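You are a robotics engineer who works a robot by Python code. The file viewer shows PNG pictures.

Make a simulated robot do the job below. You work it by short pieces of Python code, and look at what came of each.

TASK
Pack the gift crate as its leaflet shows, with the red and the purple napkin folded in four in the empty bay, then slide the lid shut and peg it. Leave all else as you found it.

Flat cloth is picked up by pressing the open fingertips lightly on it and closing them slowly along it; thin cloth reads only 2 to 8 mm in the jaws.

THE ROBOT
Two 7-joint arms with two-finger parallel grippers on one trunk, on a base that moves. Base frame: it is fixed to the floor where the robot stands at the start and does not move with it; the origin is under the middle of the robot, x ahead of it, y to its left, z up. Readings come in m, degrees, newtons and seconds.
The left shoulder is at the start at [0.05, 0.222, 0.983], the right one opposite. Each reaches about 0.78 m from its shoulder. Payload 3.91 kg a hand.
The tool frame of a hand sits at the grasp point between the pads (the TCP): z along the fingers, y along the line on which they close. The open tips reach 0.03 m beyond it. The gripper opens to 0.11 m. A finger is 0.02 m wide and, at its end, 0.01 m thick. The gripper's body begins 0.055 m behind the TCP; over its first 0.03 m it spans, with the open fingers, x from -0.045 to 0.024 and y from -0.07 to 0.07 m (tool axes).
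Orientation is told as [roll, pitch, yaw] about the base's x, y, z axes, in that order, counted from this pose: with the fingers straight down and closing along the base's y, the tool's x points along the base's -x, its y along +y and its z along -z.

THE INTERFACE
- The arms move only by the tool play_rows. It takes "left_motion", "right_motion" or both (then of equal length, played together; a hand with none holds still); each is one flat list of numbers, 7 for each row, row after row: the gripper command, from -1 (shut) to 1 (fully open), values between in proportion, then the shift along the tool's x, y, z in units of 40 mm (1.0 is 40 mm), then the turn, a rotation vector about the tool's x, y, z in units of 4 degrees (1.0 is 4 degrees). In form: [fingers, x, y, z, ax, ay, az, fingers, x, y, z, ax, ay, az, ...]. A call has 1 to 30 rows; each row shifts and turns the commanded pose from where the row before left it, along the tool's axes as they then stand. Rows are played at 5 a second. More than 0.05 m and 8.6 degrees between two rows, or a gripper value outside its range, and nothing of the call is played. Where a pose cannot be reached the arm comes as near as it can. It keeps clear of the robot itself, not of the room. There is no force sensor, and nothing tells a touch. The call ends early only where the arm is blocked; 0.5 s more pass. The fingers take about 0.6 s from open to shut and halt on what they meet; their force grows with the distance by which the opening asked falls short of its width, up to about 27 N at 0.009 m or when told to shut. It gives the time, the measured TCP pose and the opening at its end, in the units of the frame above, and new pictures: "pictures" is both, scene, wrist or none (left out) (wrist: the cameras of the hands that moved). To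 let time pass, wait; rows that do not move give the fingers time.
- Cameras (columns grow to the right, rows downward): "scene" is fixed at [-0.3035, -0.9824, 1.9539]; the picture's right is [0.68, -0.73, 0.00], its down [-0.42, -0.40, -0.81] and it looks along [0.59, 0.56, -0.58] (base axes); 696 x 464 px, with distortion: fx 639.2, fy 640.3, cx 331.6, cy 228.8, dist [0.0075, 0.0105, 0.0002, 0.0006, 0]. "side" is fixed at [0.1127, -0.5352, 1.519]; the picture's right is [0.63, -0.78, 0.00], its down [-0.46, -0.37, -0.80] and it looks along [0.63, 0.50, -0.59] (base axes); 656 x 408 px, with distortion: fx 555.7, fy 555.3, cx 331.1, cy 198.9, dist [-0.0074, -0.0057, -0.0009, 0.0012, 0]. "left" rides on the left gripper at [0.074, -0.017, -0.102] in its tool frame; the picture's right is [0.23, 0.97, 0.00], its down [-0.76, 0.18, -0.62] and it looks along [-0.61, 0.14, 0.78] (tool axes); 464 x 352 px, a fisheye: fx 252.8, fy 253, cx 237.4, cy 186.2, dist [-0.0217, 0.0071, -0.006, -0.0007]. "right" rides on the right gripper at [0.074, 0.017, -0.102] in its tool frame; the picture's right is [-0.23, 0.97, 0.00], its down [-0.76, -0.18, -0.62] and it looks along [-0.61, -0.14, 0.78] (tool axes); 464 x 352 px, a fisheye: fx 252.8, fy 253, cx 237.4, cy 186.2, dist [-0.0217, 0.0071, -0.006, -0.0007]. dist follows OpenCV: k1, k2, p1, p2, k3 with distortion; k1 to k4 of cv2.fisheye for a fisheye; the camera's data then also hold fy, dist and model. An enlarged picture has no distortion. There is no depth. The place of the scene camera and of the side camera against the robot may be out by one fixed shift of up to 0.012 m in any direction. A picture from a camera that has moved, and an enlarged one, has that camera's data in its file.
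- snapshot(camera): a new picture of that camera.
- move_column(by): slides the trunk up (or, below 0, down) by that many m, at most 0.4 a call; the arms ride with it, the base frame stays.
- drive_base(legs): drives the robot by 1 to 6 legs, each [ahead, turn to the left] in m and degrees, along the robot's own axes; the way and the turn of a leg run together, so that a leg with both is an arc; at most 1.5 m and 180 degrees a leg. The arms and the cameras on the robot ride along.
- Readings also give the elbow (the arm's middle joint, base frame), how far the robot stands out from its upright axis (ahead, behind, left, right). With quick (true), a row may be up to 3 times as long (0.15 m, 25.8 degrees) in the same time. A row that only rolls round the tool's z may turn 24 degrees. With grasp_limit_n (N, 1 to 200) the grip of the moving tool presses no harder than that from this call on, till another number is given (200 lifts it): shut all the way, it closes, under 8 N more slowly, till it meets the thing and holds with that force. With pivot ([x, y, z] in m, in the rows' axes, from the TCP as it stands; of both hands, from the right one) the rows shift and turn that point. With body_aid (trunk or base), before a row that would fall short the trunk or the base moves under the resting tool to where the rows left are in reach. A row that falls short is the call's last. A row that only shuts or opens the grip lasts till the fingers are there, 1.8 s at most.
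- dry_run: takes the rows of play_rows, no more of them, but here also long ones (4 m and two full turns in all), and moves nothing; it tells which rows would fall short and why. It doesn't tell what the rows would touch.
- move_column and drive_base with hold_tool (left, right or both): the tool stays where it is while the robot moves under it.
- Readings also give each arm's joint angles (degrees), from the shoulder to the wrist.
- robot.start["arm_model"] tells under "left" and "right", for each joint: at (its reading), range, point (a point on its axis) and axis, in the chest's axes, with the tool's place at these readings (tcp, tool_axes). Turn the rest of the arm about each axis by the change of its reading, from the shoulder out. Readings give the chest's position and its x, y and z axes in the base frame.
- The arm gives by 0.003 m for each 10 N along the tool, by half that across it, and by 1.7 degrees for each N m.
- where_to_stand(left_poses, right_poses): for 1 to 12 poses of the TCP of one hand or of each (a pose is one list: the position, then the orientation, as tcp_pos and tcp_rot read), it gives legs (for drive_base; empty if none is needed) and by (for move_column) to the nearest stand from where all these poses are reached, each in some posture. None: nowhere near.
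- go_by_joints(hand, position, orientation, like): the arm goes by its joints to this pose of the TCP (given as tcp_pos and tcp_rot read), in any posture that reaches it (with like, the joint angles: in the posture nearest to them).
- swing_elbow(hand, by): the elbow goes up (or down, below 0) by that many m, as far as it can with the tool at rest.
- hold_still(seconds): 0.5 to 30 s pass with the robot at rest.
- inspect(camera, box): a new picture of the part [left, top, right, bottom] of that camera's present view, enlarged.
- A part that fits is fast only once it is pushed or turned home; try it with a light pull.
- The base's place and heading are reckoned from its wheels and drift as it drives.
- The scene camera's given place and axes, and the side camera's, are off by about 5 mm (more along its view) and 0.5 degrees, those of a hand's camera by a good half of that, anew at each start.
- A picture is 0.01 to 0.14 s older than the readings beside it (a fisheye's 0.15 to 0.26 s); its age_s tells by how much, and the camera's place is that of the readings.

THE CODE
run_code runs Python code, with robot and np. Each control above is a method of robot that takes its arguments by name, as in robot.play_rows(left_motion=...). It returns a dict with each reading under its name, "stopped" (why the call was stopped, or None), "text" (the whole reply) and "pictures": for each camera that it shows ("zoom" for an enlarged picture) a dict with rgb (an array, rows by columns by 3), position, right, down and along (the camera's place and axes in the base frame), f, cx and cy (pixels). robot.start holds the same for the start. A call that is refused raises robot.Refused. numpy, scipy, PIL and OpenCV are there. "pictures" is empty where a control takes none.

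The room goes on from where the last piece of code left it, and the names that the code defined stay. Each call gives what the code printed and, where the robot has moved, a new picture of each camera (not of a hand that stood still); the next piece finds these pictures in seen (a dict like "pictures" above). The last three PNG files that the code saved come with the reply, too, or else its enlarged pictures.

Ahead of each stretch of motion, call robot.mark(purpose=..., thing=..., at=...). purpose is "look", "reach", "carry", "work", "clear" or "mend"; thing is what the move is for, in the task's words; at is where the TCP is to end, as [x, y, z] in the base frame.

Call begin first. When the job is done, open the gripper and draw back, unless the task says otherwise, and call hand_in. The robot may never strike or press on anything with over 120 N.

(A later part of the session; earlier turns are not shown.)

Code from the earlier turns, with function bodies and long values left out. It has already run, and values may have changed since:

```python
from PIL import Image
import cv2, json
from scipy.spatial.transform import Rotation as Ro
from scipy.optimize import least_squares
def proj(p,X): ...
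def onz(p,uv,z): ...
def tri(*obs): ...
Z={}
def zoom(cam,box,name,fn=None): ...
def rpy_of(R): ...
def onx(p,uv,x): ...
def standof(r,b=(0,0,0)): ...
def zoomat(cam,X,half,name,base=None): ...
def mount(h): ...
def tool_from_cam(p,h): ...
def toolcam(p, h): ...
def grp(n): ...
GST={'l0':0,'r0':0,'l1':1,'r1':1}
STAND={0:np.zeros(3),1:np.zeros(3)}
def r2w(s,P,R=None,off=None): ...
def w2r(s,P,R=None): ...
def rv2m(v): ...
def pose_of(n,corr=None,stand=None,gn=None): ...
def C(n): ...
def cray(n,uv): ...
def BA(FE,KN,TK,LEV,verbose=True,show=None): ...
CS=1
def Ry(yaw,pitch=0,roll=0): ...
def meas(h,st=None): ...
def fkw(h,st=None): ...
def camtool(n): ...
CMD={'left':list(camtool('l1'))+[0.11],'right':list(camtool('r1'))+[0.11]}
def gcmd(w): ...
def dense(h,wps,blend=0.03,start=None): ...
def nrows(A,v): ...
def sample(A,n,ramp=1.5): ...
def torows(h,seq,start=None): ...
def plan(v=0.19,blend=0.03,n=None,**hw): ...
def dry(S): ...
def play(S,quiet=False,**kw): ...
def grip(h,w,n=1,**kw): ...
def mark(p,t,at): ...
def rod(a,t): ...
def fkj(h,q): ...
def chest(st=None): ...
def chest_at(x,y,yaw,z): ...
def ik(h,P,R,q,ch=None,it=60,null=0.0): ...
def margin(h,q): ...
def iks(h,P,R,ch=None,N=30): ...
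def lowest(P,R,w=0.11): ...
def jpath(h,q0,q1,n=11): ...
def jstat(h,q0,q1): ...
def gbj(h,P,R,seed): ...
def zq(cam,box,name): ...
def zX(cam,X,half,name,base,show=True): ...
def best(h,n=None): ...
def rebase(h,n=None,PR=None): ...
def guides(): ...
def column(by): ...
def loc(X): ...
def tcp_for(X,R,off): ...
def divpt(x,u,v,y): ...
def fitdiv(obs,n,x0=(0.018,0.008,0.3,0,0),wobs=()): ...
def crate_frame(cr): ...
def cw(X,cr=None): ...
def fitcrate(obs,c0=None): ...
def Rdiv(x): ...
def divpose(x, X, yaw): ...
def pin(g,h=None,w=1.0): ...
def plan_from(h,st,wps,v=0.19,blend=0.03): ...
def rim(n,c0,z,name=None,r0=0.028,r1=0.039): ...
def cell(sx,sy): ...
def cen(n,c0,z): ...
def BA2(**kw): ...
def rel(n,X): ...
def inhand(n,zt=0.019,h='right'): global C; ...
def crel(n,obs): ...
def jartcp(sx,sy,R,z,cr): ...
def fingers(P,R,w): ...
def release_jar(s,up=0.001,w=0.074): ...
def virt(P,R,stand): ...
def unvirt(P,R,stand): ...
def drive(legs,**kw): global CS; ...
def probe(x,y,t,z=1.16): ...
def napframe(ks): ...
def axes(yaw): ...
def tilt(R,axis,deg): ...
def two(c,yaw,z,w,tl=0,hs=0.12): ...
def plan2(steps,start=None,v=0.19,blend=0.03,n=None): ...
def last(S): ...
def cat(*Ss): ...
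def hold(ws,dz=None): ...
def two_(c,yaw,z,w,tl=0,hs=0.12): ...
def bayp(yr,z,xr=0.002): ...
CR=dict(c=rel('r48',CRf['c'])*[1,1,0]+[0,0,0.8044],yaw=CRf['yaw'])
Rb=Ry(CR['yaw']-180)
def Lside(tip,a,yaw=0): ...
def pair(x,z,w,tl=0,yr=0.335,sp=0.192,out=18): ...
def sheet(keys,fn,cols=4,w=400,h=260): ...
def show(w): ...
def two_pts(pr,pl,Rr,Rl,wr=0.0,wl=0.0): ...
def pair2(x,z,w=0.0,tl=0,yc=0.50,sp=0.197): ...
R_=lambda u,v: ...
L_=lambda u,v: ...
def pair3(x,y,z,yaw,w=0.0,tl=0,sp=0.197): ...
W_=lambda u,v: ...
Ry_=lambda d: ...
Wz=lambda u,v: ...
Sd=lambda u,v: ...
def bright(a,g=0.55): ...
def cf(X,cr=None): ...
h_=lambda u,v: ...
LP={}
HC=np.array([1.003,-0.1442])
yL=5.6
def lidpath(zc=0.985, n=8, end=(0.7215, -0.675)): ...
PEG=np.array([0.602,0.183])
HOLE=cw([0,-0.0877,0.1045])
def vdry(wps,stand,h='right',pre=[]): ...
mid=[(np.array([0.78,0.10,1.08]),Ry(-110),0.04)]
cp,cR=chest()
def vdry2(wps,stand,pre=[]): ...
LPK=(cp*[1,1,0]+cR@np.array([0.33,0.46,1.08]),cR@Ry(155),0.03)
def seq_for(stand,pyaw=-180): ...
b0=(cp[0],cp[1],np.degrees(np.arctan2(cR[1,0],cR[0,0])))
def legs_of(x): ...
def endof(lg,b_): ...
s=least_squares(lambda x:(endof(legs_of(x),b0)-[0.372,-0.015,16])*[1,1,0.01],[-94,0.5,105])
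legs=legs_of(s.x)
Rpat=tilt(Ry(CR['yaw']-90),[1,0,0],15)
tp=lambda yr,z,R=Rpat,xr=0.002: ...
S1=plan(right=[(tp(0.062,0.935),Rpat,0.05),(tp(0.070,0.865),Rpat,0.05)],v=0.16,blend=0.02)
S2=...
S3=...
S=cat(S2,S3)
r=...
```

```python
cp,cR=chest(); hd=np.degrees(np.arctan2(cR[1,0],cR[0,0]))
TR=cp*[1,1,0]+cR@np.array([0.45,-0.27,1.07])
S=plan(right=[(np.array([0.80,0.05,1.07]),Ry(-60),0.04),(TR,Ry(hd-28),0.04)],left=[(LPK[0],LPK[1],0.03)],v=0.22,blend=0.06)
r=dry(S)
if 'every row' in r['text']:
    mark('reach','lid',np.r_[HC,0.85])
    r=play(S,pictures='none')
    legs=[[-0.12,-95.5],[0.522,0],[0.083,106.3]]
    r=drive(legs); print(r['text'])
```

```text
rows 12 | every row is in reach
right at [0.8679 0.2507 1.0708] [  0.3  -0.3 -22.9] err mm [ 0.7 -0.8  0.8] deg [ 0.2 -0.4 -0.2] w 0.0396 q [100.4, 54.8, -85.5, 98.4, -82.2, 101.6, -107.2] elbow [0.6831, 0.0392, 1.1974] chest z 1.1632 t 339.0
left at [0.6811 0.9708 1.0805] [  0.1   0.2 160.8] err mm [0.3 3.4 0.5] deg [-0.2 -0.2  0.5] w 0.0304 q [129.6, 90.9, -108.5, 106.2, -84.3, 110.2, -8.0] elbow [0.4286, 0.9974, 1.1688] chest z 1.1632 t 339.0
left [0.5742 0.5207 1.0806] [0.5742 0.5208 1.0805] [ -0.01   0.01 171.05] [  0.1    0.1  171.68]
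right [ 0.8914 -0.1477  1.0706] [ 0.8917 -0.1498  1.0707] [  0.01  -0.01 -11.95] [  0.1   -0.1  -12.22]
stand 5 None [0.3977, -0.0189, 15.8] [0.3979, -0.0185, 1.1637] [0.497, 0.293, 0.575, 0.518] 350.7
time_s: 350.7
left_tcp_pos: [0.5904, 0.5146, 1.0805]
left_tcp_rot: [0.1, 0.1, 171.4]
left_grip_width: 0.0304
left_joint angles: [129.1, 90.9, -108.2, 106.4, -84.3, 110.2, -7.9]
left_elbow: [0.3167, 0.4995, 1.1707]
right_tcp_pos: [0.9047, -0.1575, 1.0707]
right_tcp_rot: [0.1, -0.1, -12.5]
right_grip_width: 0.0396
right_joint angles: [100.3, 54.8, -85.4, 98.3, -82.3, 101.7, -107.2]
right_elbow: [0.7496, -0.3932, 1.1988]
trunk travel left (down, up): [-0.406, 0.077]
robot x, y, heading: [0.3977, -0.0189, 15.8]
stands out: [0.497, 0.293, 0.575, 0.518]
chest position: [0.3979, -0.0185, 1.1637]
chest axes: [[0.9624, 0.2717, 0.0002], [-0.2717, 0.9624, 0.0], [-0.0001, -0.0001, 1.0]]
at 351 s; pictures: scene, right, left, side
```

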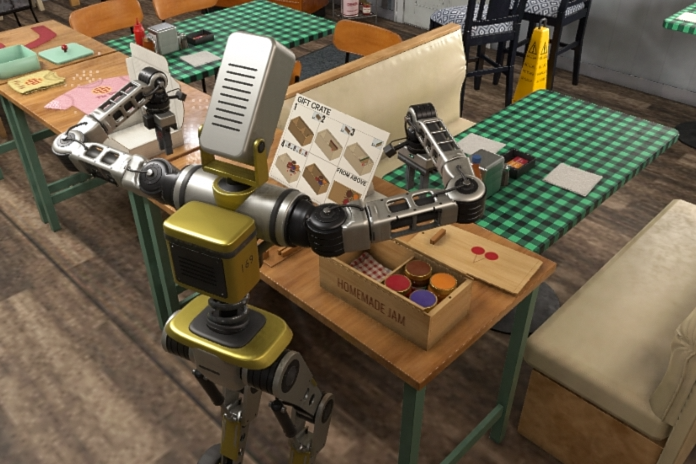

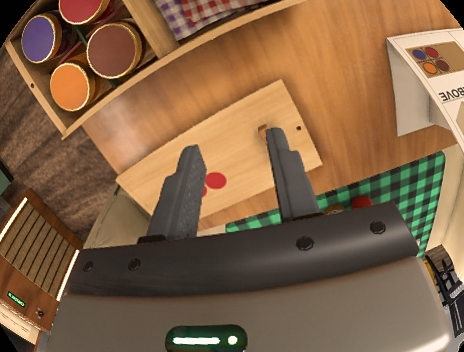

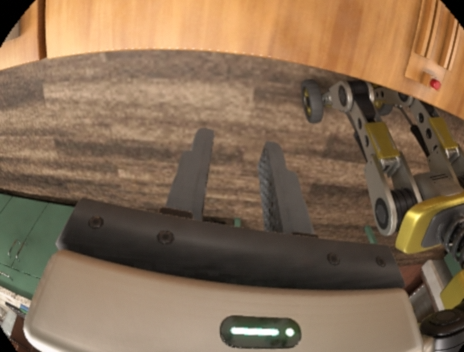

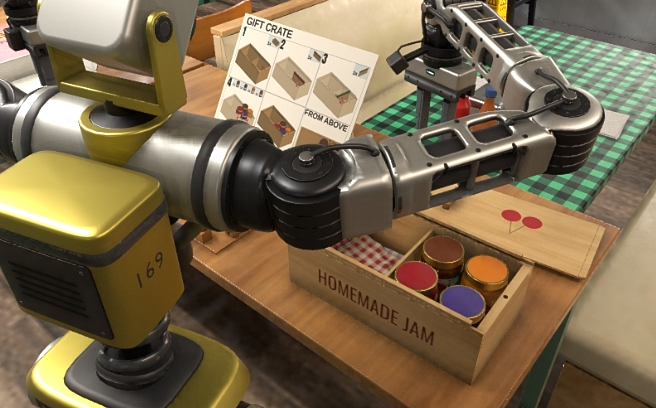

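```python
Z['r83']=robot.snapshot(camera='right')['pictures']['right']; GST['r83']=CS
Z['l83']=robot.snapshot(camera='left')['pictures']['left']; GST['l83']=CS
p=zoom('right',[105,60,335,240],'r83a'); Image.fromarray(p['rgb']).resize((928,928),Image.LANCZOS).save('b1.png')
p=zoom('right',[0,0,180,150],'r83b'); Image.fromarray(p['rgb']).resize((928,928),Image.LANCZOS).save('b2.png')
for k in('r83a','r83b'): GST[k]=CS
print(grp('r83a'))
```

```text
r83
at 351 s; pictures: b1.png, r83b.png, b2.png
```

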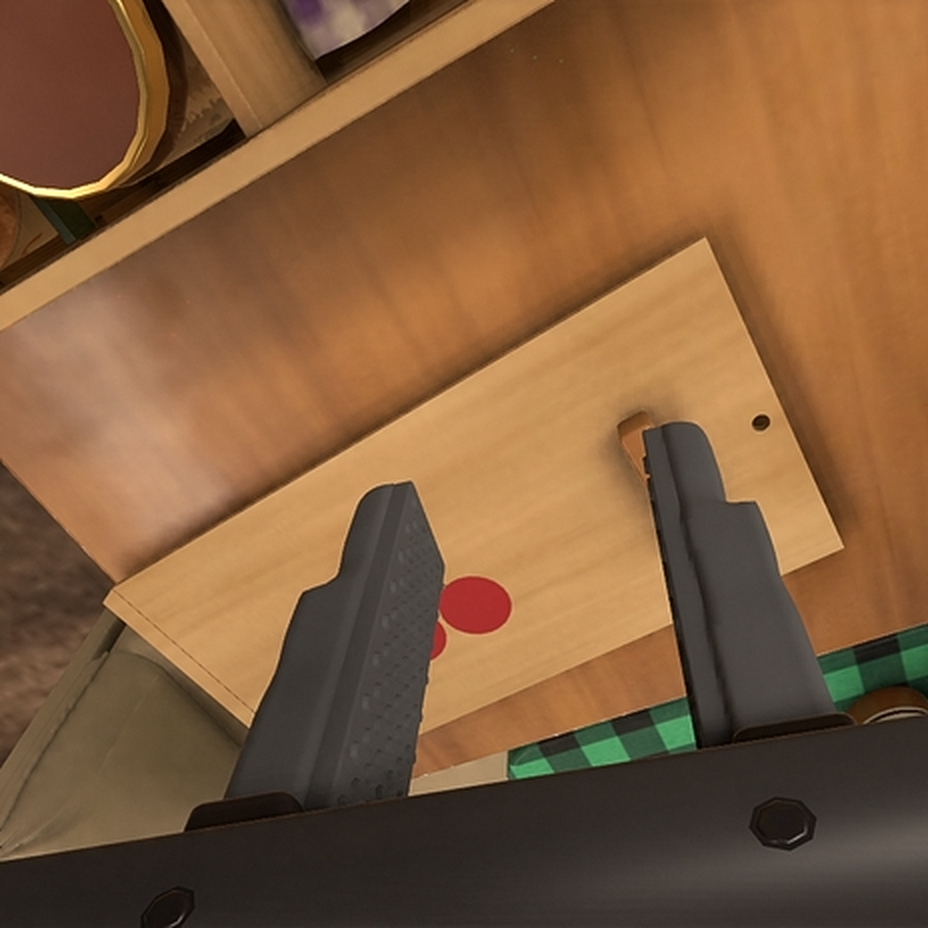

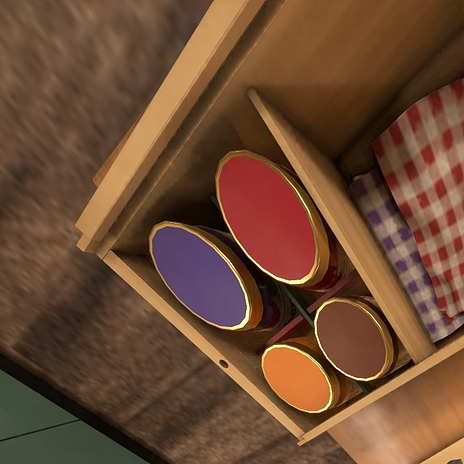

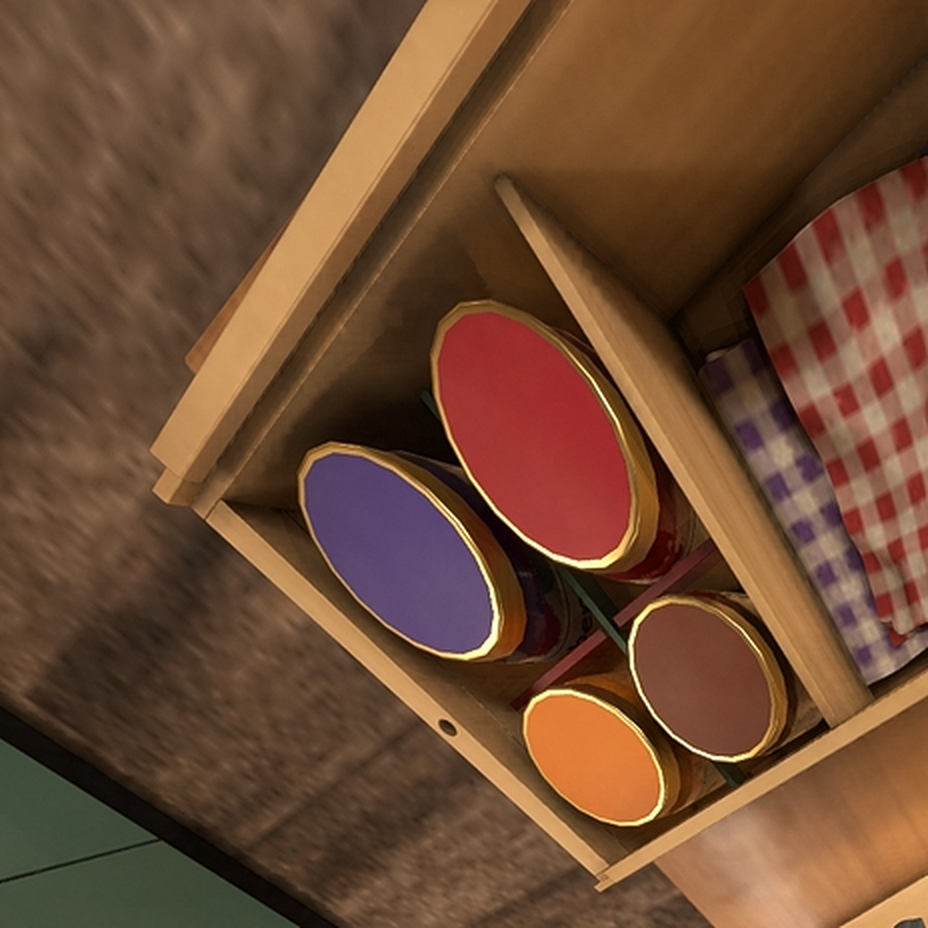

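```python
h_=lambda u,v:(u/2-0.25,v/2-0.25)
obs5=[('r83a',h_(707,237),np.array([0.909,-0.093,0.8136])),('r83a',h_(843,549),LP['FL']),('r83a',h_(761,422),LP['hole']),('r83a',h_(115,587),LP['NRsh']),('r83b',h_(448,728),HOLE)]
def res5(x):
    STAND[CS]=np.array(x); return np.concatenate([(onz(C(n),uv,X[2])-X)[:2]*1000 for n,uv,X in obs5])
old=STAND[CS].copy(); rob={h:(w2r(CS,CMD[h][0]),Ro.from_euler('z',-old[2]).as_matrix()@CMD[h][1]) for h in CMD}
print('before',np.round(res5(old),1))
s=least_squares(res5,old,x_scale=[.001,.001,.003]); print(s.x,np.round(res5(s.x),1))
for h in CMD:
    CMD[h][0],CMD[h][1]=r2w(CS,*rob[h]); print(h,CMD[h][0],meas(h)[0],fkw(h)[0],np.round(rpy_of(CMD[h][1]),2),np.round(rpy_of(meas(h)[1]),2))
print(chest())
print([np.round(onz(C(n),uv,X[2]),4) for n,uv,X in obs5])
print('peg by left cam',np.round(onz(C('l83'),(436,84),0.838),4))
```

```text
before [22.1  1.7 22.3 -1.  20.9  0.  17.   3.7 20.7  4.5]
[-0.0352  0.0022  0.0167] [ 0.1 -0.3  0.1 -1.  -1.2 -1.  -1.1  2.   2.1  0.2]
left [0.5444 0.5147 1.0801] [0.5449 0.5145 1.0805] [0.5435 0.5152 1.0791] [ -0.01   0.01 171.73] [  0.1    0.1  172.36]
right [ 0.8702 -0.1513  1.0709] [ 0.8704 -0.1522  1.0707] [ 0.8701 -0.1514  1.0713] [  0.01  -0.01 -11.27] [  0.1   -0.1  -11.54]
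(array([ 0.3613, -0.0217,  1.1637]), array([[ 0.9577, -0.2878, -0.0001],
       [ 0.2878,  0.9577, -0.0001],
       [ 0.0002,  0.    ,  1.    ]]))
[array([ 0.9091, -0.0933,  0.8136]), array([ 1.0826, -0.0768,  0.8136]), array([ 0.9963, -0.0957,  0.8136]), array([ 0.9424, -0.4304,  0.8136]), array([ 0.722 , -0.3786,  0.9089])]
peg by left cam [0.5962 0.1748 0.838 ]
at 351 s; pictures: none, as the robot has not moved
```

```python
RL_=Ry(yL)
S=plan(right=[(np.r_[HC-[0.03,0],0.95],RL_,0.036),(np.r_[HC-[0.002,0],0.885],RL_,0.036)],v=0.18,blend=0.03)
full=S['right'][-1:]+[(np.r_[HC,0.85],RL_,0.036)]+lidpath(n=8)+[(np.array([0.7215,-0.675,0.952]),Rb,0.0),(np.array([0.72,-0.329,0.952]),Rb,0.0)]
r=robot.dry_run(right_motion=[float(x) for x in torows('right',full).ravel()]); print(r['text'])
if 'every row' in r['text']:
    mark('reach','lid',np.r_[HC,0.85])
    r=play(S,pictures='wrist'); Z['r84']=r['pictures']['right'];GST['r84']=CS
    p=zoom('right',[120,30,340,200],'r84a'); GST['r84a']=CS; Image.fromarray(p['rgb']).resize((928,928),Image.LANCZOS).save('b1.png')
```

```text
every row is in reach
right at [ 1.0011 -0.144   0.8846] [ 0.2 -0.1  5.4] err mm [ 0.1  0.2 -0.4] deg [ 0.2 -0.1 -0.2] w 0.0364 q [80.6, 34.9, -90.3, 54.0, -92.8, 80.7, -149.3] elbow [0.7922, -0.2992, 1.1191] chest z 1.1637 t 352.7
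at 353 s; pictures: scene, right, side, r84a.png, b1.png
```

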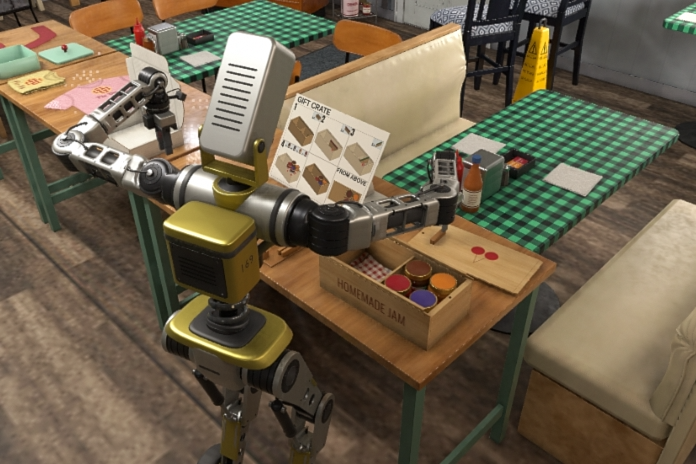

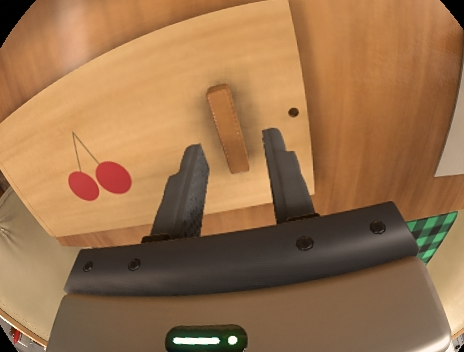

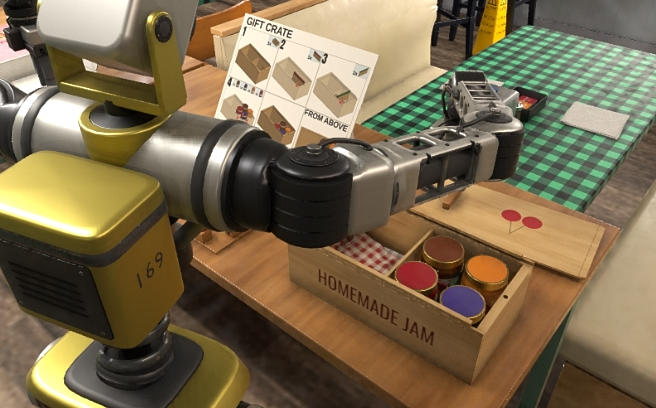

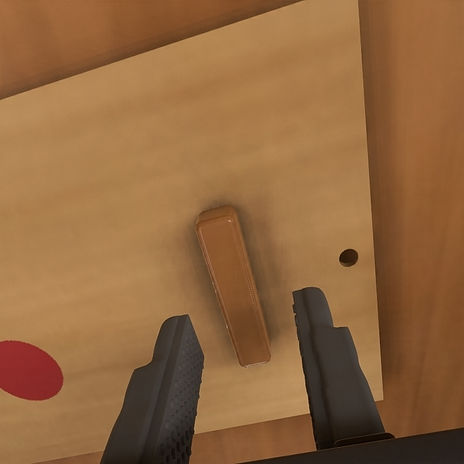

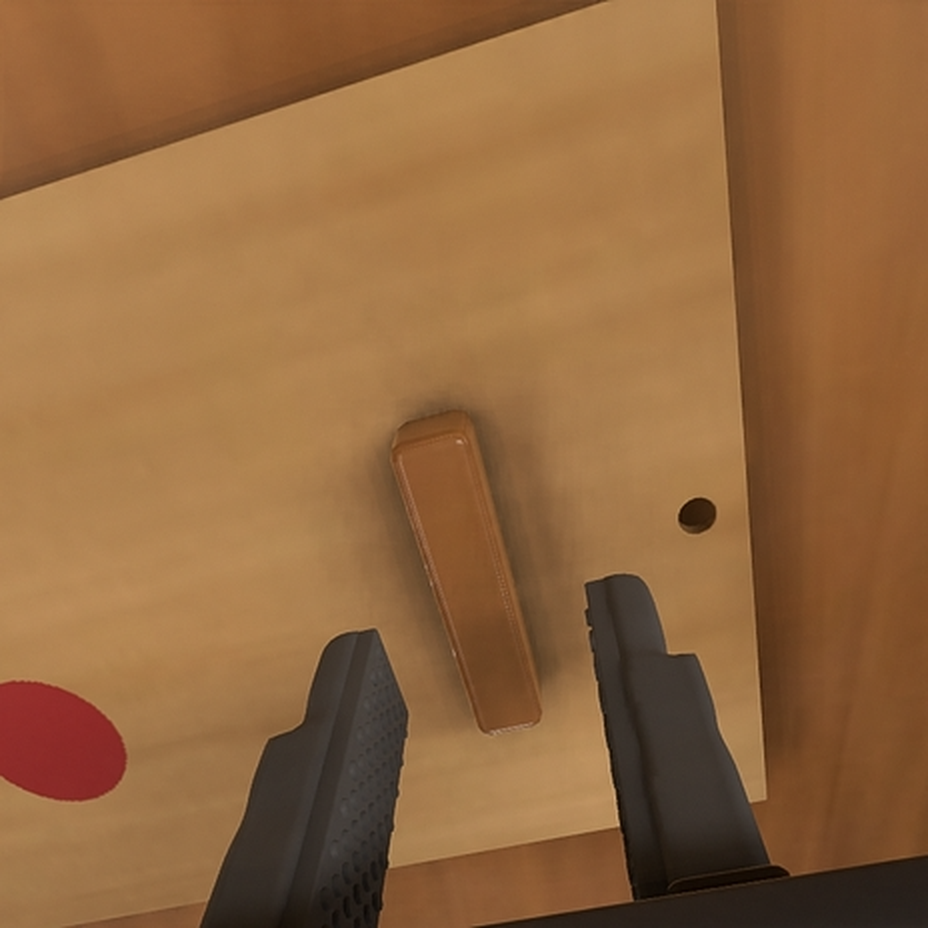

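```python
A_=C('r84a')
X,e=tri((C('r83a'),h_(761,422)),(A_,h_(697,515))); print('hole tri',X,e)
X,e=tri((C('r83a'),h_(843,549)),(A_,h_(766,800))); print('FL tri',X,e)
zl=0.8136
hole=onz(A_,h_(697,515),zl); FL=onz(A_,h_(766,800),zl); t1=onz(A_,h_(717,2),zl); n1=onz(A_,h_(608,1),zl); n2=onz(A_,h_(2,198),zl); f2=onz(A_,h_(60,921),zl)
print('hole',hole,'FL',FL)
print('yaw tail',np.degrees(np.arctan2(*(FL-t1)[1::-1])),'near',np.degrees(np.arctan2(*(n1-n2)[1::-1]))-90,'far',np.degrees(np.arctan2(*(FL-f2)[1::-1]))-90)
ux,uy=axes(5.6); print('width',(FL-n1)@ux,'hole from near',(hole-n1)@ux,'hole from tail',(FL-hole)@uy)
for z in(0.8276,0.8296,0.8316):
    q=[onz(A_,h_(*uv),z) for uv in[(391,449),(467,430),(541,722),(483,735)]]; c=np.mean(q,0); print(z,np.round(c,4),'rel hole',np.round([(c-hole)@ux,(c-hole)@uy],4),'len',round(float((q[2]+q[3]-q[0]-q[1])@ux/2),4),'w',round(float((q[1]+q[2]-q[0]-q[3])@uy/2),4))
b1=onz(A_,h_(432,415),zl); print('base near end',(b1-hole)@ux,(b1-hole)@uy)
print('hole dia',np.linalg.norm(onz(A_,h_(678,517),zl)-onz(A_,h_(716,513),zl)))
```

```text
hole tri [ 1.0043 -0.0943  0.8003] [0.0009, 0.0009]
FL tri [ 1.0817 -0.0772  0.8155] [0.0006, 0.0006]
hole [ 0.9995 -0.0962  0.8136] FL [ 1.0841 -0.0768  0.8136]
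yaw tail 5.731853214782667 near 5.818535580331627 far 4.752851063715255
width 0.17199211715196375 hole from near 0.085878737835425 hole from tail 0.011054234170501907
0.8276 [ 1.0058 -0.1457  0.8276] rel hole [ 0.0014 -0.0498] len 0.0686 w 0.0145
0.8296 [ 1.0048 -0.1455  0.8296] rel hole [ 0.0005 -0.0495] len 0.0677 w 0.0144
0.8316 [ 1.0038 -0.1453  0.8316] rel hole [-0.0005 -0.0492] len 0.0669 w 0.0142
base near end -0.03341717352583688 -0.04982753665699662
hole dia 0.008162871653206697
at 353 s; pictures: none, as the robot has not moved
```

```python
HC=np.array([1.0047,-0.1456]); yL=5.7; RL_=Ry(yL+0.1)
S0=plan(right=[(np.r_[HC,0.849],RL_,0.03)],v=0.09)
S0['right']+=[(np.r_[HC,0.849],RL_,w) for w in(0.02,0.012,0.0,0.0)]
r=play(S0,pictures='wrist'); Z['r85']=r['pictures']['right'];GST['r85']=CS
p=zoom('right',[120,30,340,200],'r85a'); GST['r85a']=CS
p=zoom('right',[0,60,130,240],'r85b'); GST['r85b']=CS
```

```text
right at [ 1.0054 -0.1456  0.8491] [ 0.1 -0.2  5.4] err mm [0.7 0.  0.1] deg [ 0.1 -0.2 -0.4] w 0.0154 q [77.0, 32.2, -90.7, 48.4, -93.2, 76.8, -152.0] elbow [0.7943, -0.2865, 1.1071] chest z 1.1636 t 354.8
at 355 s; pictures: scene, right, side, r85a.png, r85b.png
```

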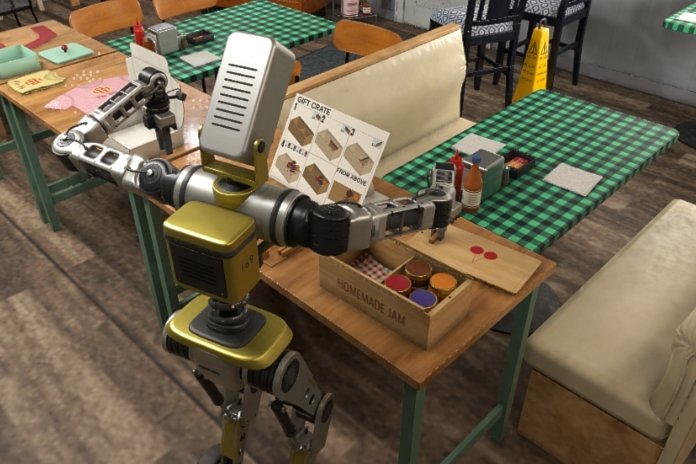

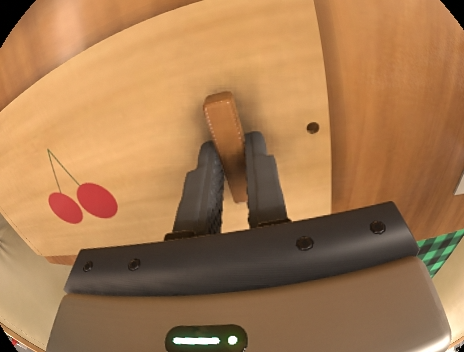

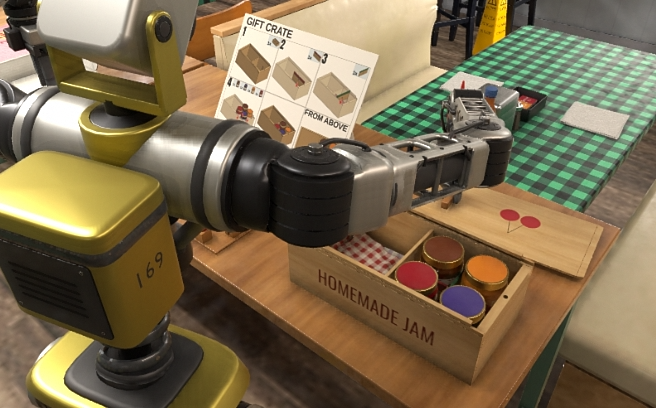

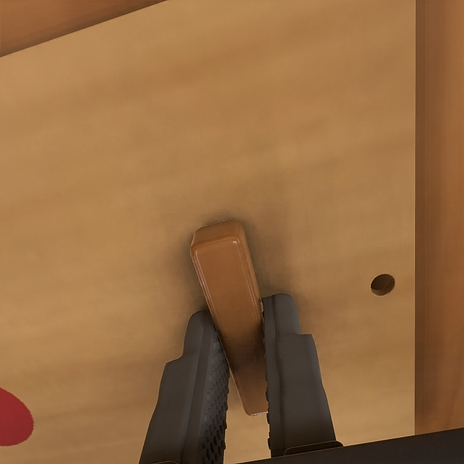

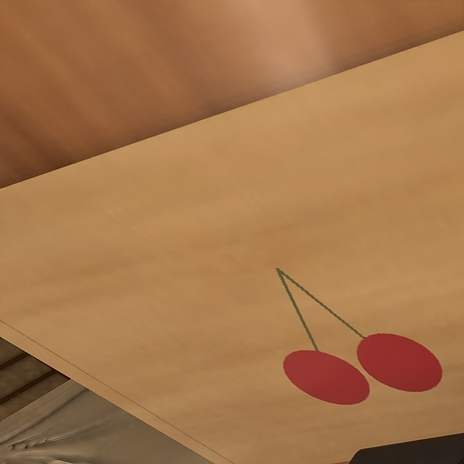

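```python
mark('carry','lid',[0.7215,-0.675,0.95])
S=plan(right=[(np.r_[HC,0.895],RL_,0.0)],v=0.07)
r=play(S,pictures='wrist'); Z['r86']=robot.snapshot(camera='right')['pictures']['right'];GST['r86']=CS
p=zoom('right',[120,30,340,200],'r86a'); GST['r86a']=CS
p=zoom('right',[0,60,130,240],'r86b'); GST['r86b']=CS
p=zoom('side',[410,140,630,300],'sd_86')
```

```text
right at [ 1.0072 -0.1468  0.8963] [ 0.3 -0.1  5.4] err mm [ 2.5 -1.2  1.3] deg [ 0.3 -0.1 -0.4] w 0.0154 q [81.5, 34.7, -89.8, 52.6, -92.5, 81.8, -150.6] elbow [0.7932, -0.2979, 1.1233] chest z 1.1636 t 356.1
at 356 s; pictures: scene, right, side, r86a.png, r86b.png, sd_86.png
```

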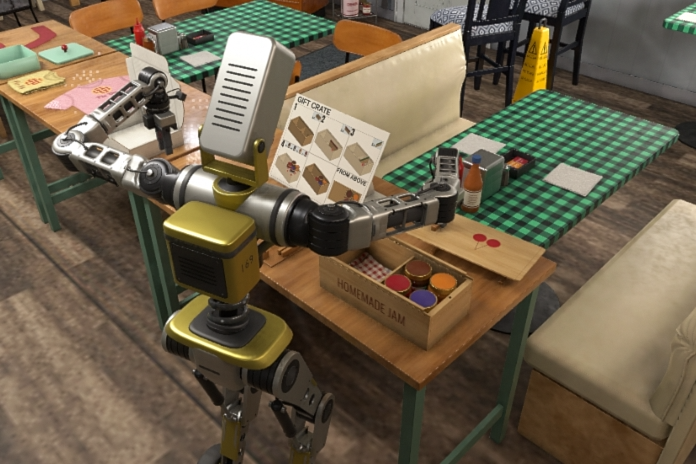

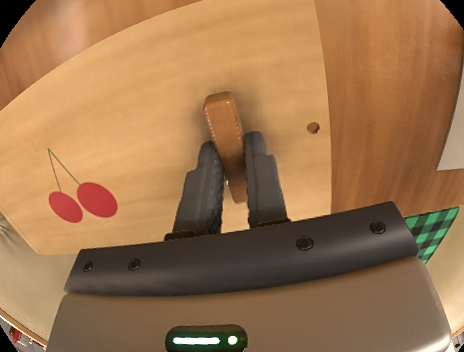

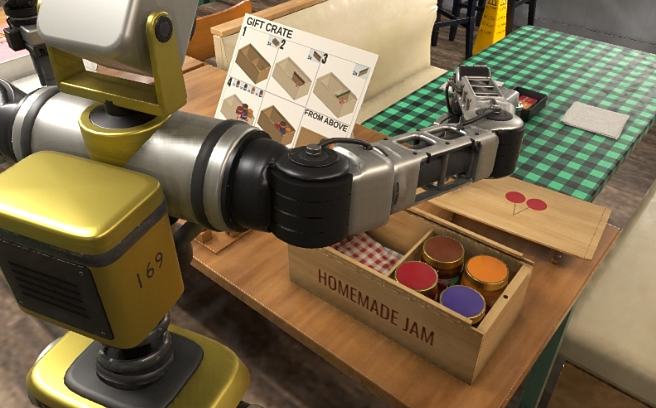

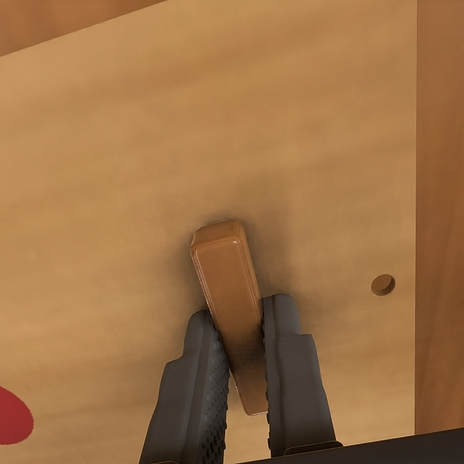

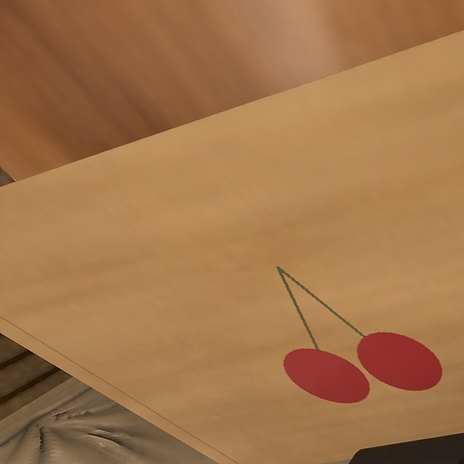

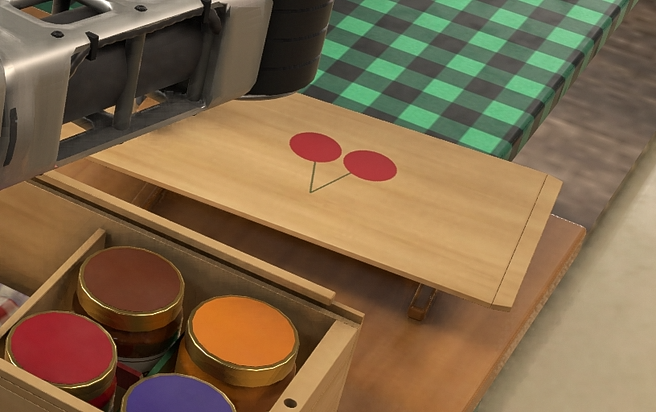

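```python
sc=zoom('scene',[496,180,696,380],'sc_sofa'); 
for uv in [(640,330),(696,275),(527,340)]: print('sofa',np.round(onz(C('sc_sofa'),uv,0.47),2)) if False else None
Z['sc_now']=robot.snapshot(camera='scene')['pictures']['scene']
for uv in [(652,345),(696,272),(527,340)]: print('sofa',np.round(onz(C('sc_now'),uv,0.47),2))
endp=cw([0,-0.3925,0])[:2]
wp=lidpath(zc=0.99,n=12,end=endp)
wp=[(np.r_[HC,0.965],RL_,0.0)]+wp[1:-1]+[(np.r_[endp,0.968],Rb,0.0)]
S=plan(right=wp,v=0.16,blend=0.03)
r=dry(S)
# lowest lid corner over the crate
mn=9
for P,R,w in S['right']:
    for a in(-0.087,0,0.087):
        for b in np.linspace(-0.2925,0.06,8):
            X=P+R@np.array([a,b,0.0415]); q=cf(X)
            if abs(q[0])<0.11 and -0.11<q[1]<0.285: mn=min(mn,X[2])
print('lowest over crate',mn)
```

```text
sofa [ 1.4  -0.71  0.47]
sofa [ 1.86 -0.69  0.47]
sofa [ 1.15 -0.42  0.47]
rows 33 | every row is in reach
lowest over crate 0.9264999999999609
at 356 s; pictures: scene, side, sc_sofa.png
```

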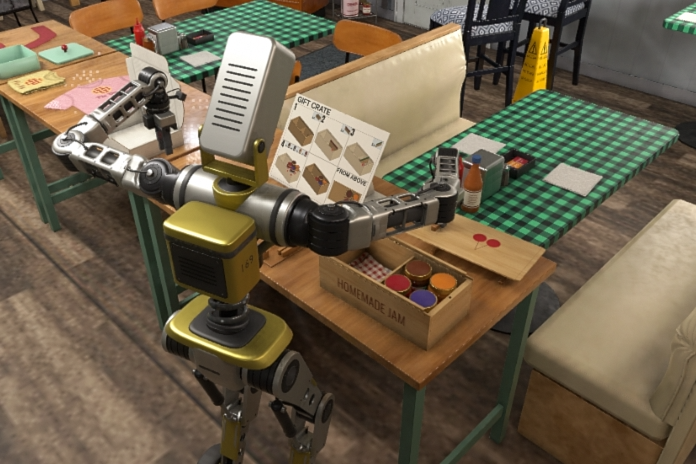

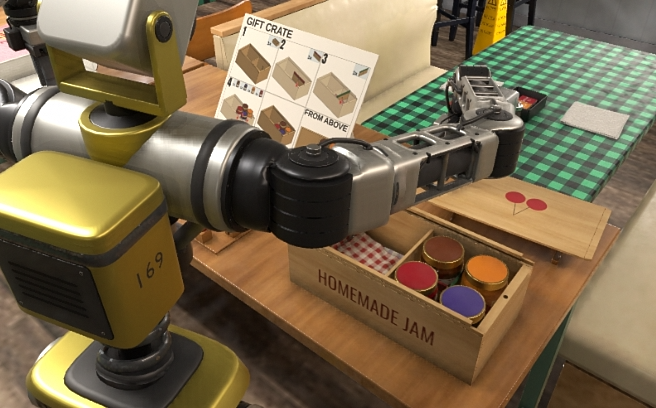

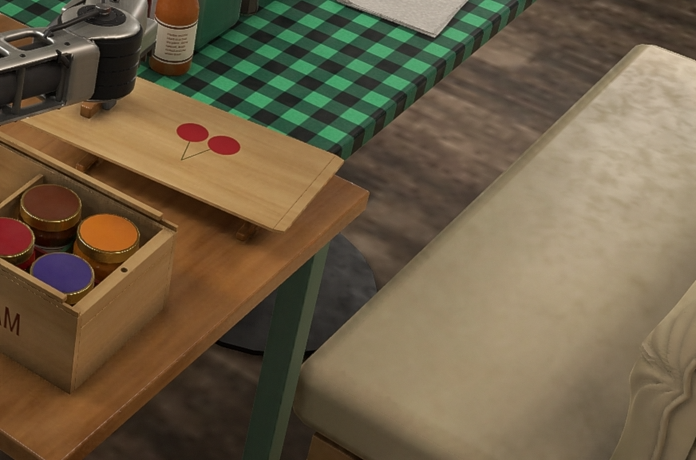

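```python
wp[-1]=(np.r_[endp,0.972],Rb,0.0)
S=plan(right=wp,v=0.18,blend=0.03); print(len(S['right']))
r=play(S,pictures='wrist'); Z['r87']=robot.snapshot(camera='right')['pictures']['right'];GST['r87']=CS
p=zoom('right',[0,60,130,240],'r87b'); GST['r87b']=CS
p=zoom('side',[440,230,600,370],'sd_87')
p=zoom('scene',[400,250,560,400],'sc_87')
```

```text
30
right at [ 0.7187 -0.6822  0.9709] [  -0.2    0.3 -179.9] err mm [-3.   1.5 -1.1] deg [ 0.2 -0.3 -0.3] w 0.0154 q [92.0, 109.3, -91.1, 61.8, -90.7, 90.3, -30.8] elbow [0.5092, -0.5184, 1.1553] chest z 1.1615 t 362.5
at 363 s; pictures: scene, right, side, r87b.png, sd_87.png, sc_87.png
```

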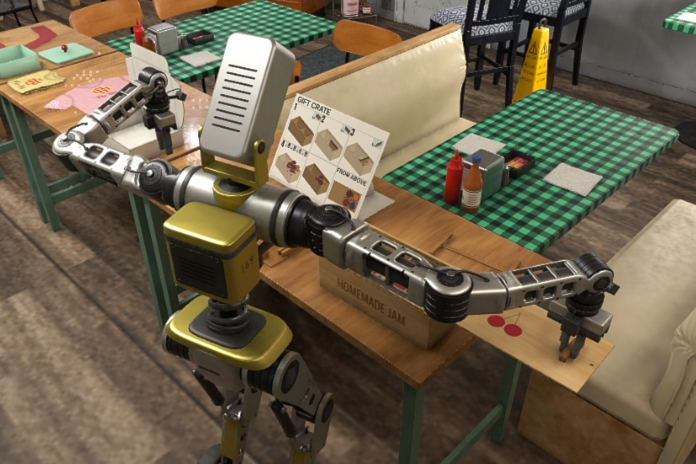

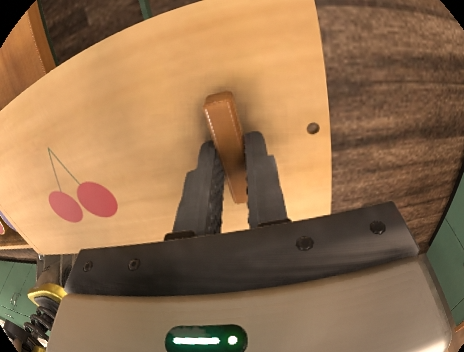

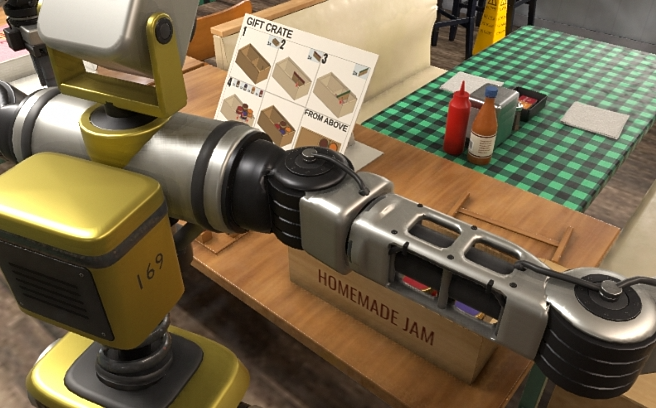

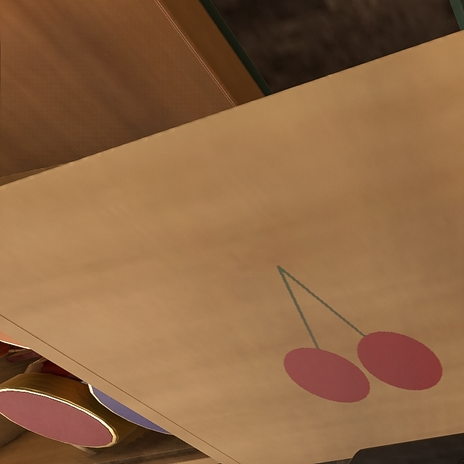

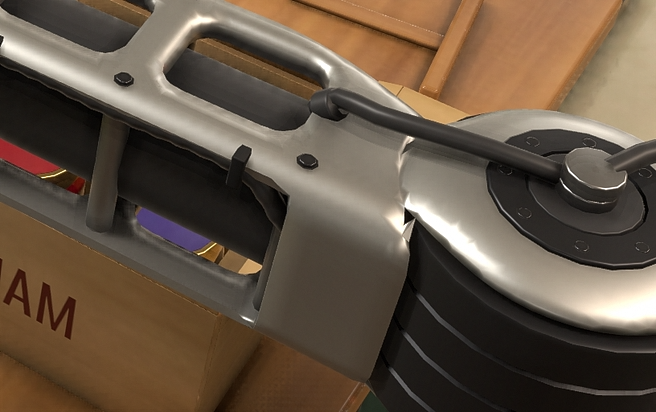

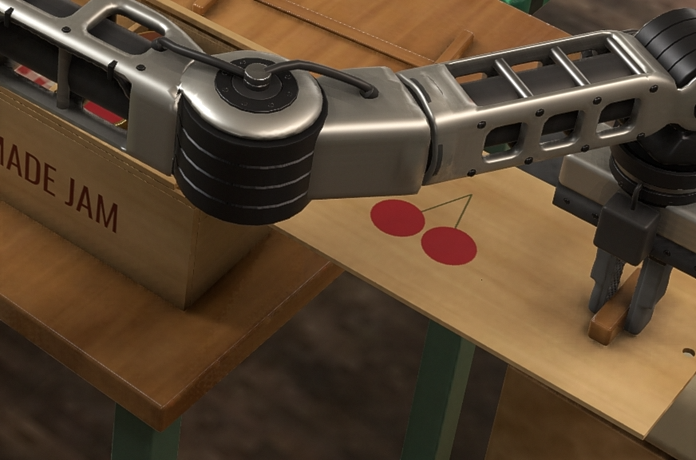

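```python
p=zoom('right',[0,195,60,270],'r87c'); GST['r87c']=CS; a=cv2.resize(bright(p['rgb'],0.75),(800,800),interpolation=cv2.INTER_CUBIC)
p=zoom('right',[0,85,45,150],'r87d'); GST['r87d']=CS; b=cv2.resize(bright(p['rgb'],0.75),(800,800),interpolation=cv2.INTER_CUBIC)
Image.fromarray(np.hstack([a,b])).save('b1.png')
p=zoom('side',[500,245,560,295],'sd_87b'); a=cv2.resize(p['rgb'],(1312,824),interpolation=cv2.INTER_CUBIC); Image.fromarray(a).save('b2.png')
p=zoom('side',[470,300,530,350],'sd_87c'); a=cv2.resize(p['rgb'],(1312,824),interpolation=cv2.INTER_CUBIC); Image.fromarray(a).save('b3.png')
```

```text
at 363 s; pictures: b2.png, sd_87c.png, b3.png
```

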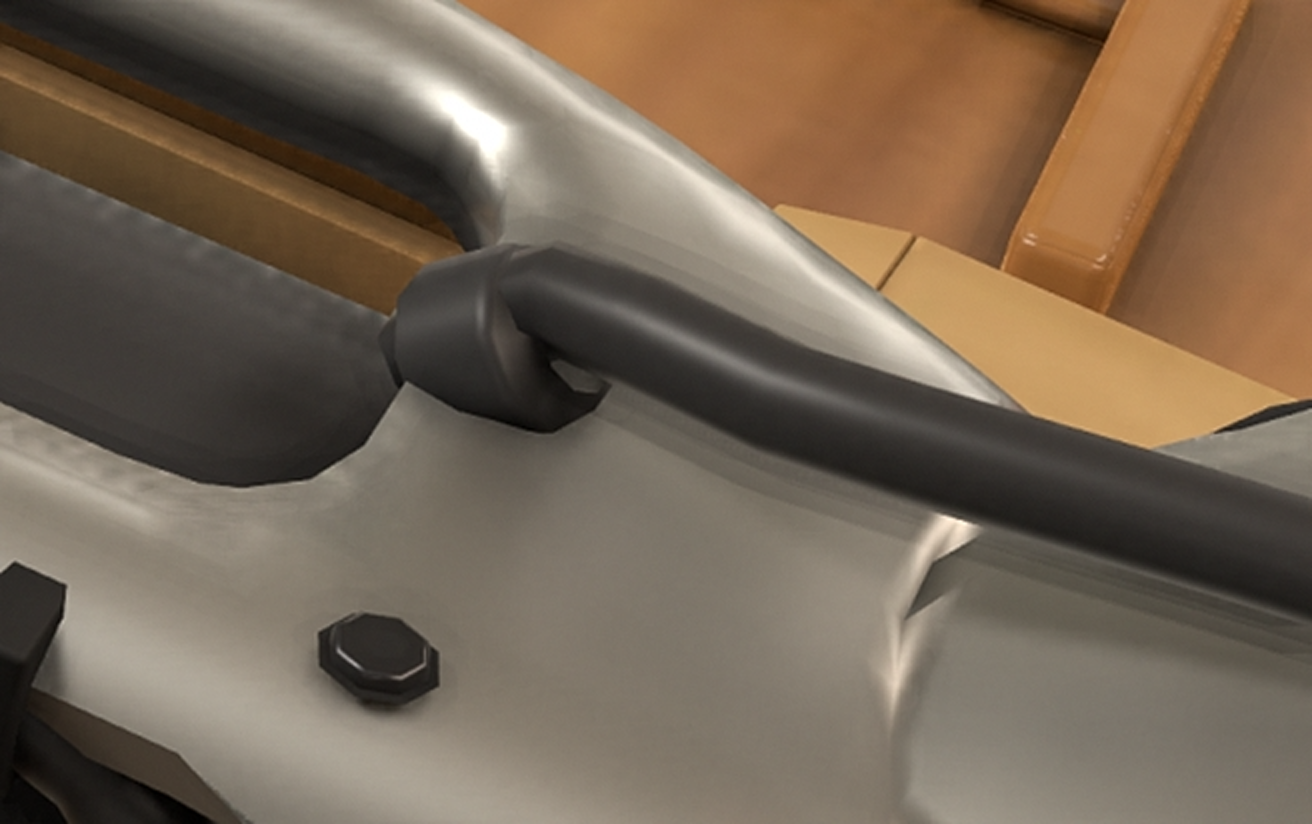

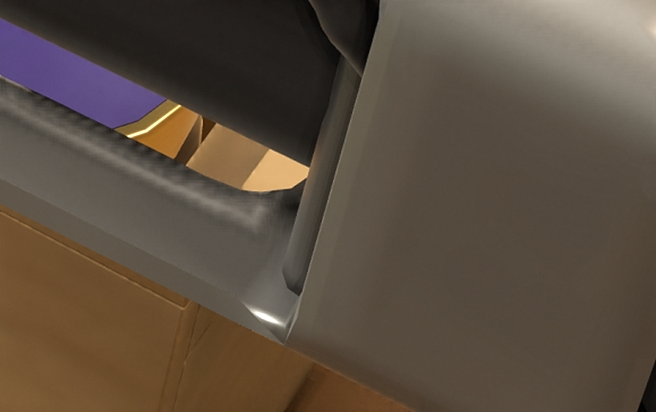

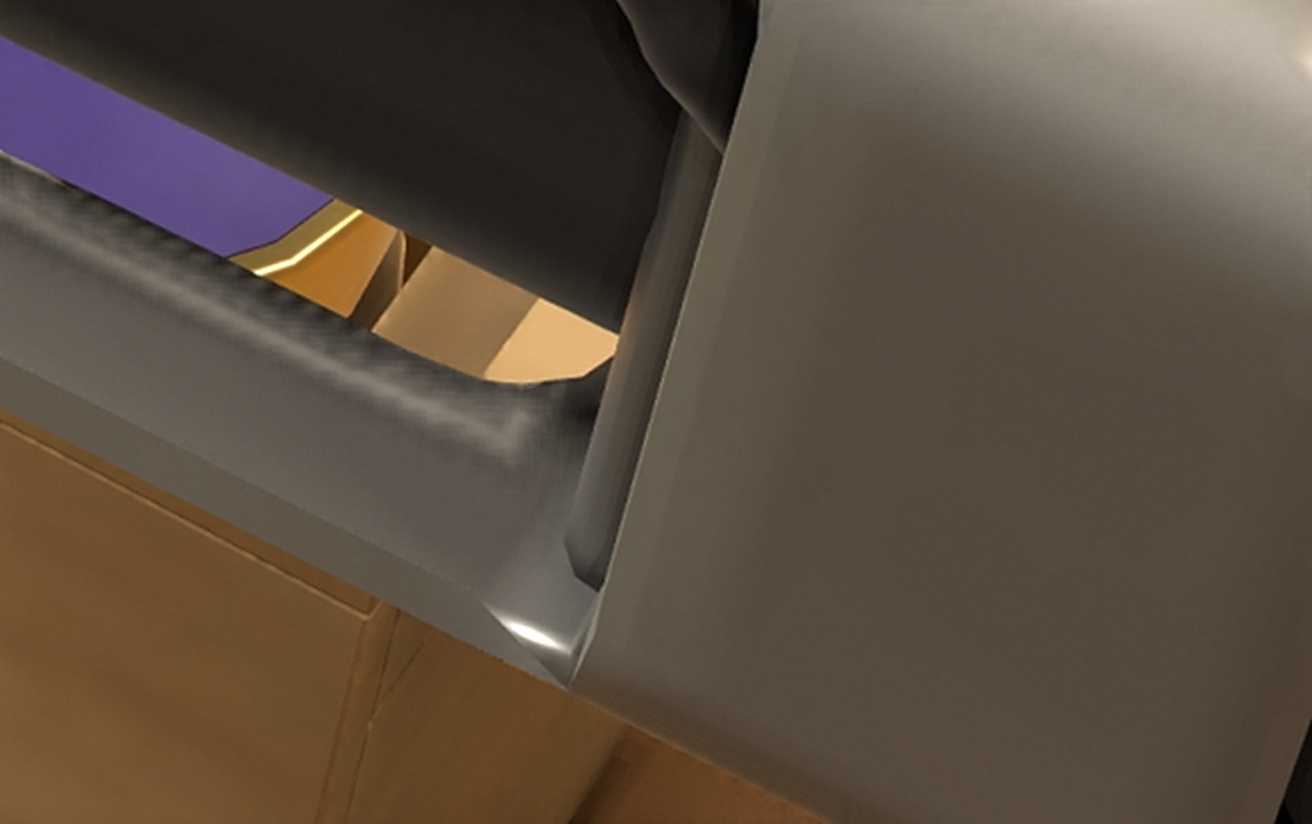

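```python
def lidpt(a,b,c=0.0,PR=None):
    """a across (tool x), b along (tool y; the nose is negative), c below the lid's top"""
    P,R=PR or meas('right'); return P+R@np.array([a,b,0.0355+c])
def cr(x,y,z): return cw([x,y,0])*[1,1,0]+[0,0,z]
LID=lambda PR=None:[(lidpt(*a,PR=PR),lidpt(*b,PR=PR)) for a,b in [((0.0865,0.06),(0.0865,-0.281)),((-0.0865,0.06),(-0.0865,-0.281)),((0.0865,-0.281),(-0.0865,-0.281)),((0.0865,-0.281),(0.0835,-0.2925,0.0015)),((-0.0865,-0.281),(-0.0835,-0.2925,0.0015)),((0.0835,-0.2925,0.0015),(-0.0835,-0.2925,0.0015))]]
CRL=[(cr(s*0.0835,-0.074,0.9233),cr(s*0.0835,0.25,0.9233)) for s in(1,-1)]+[(cr(s*0.0915,-0.074,0.9233),cr(s*0.0915,0.25,0.9233)) for s in(1,-1)]+[(cr(s*0.0835,-0.074,0.9175),cr(s*0.0835,0.25,0.9175)) for s in(1,-1)]+[(cr(s*0.0835,-0.094,0.9095),cr(s*0.0835,0.25,0.9095)) for s in(1,-1)]+[(cr(-0.0835,y,0.9095),cr(0.0835,y,0.9095)) for y in(-0.081,-0.0945)]+[(cr(-0.0915,-0.0945,0.9095),cr(-0.0915,0.25,0.9095)),(cr(-0.0915,-0.0945,0.9095),cr(-0.0915,-0.0945,0.797))]
def ov(n,scale=2,g=0.8,lid=True):
    c=C(n); im=cv2.resize(bright(c['rgb'],g),None,fx=scale,fy=scale,interpolation=cv2.INTER_CUBIC)
    for L_,col in(((LID() if lid else []),(0,255,0)),(CRL,(0,200,255))):
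        for a,b in L_:
            u=(proj(c,np.linspace(a,b,60))+.5)*scale-.5
            for q in u:
                if abs(q).max()<5000: cv2.circle(im,(int(round(q[0])),int(round(q[1]))),1,col,-1)
    return im
Image.fromarray(np.hstack([ov('r87c'),ov('r87d')])).save('b1.png')
Image.fromarray(ov('sd_87b')).save('b2.png'); Image.fromarray(ov('sd_87c')).save('b3.png')
```

```text
at 363 s; pictures: b1.png, b2.png, b3.png
```

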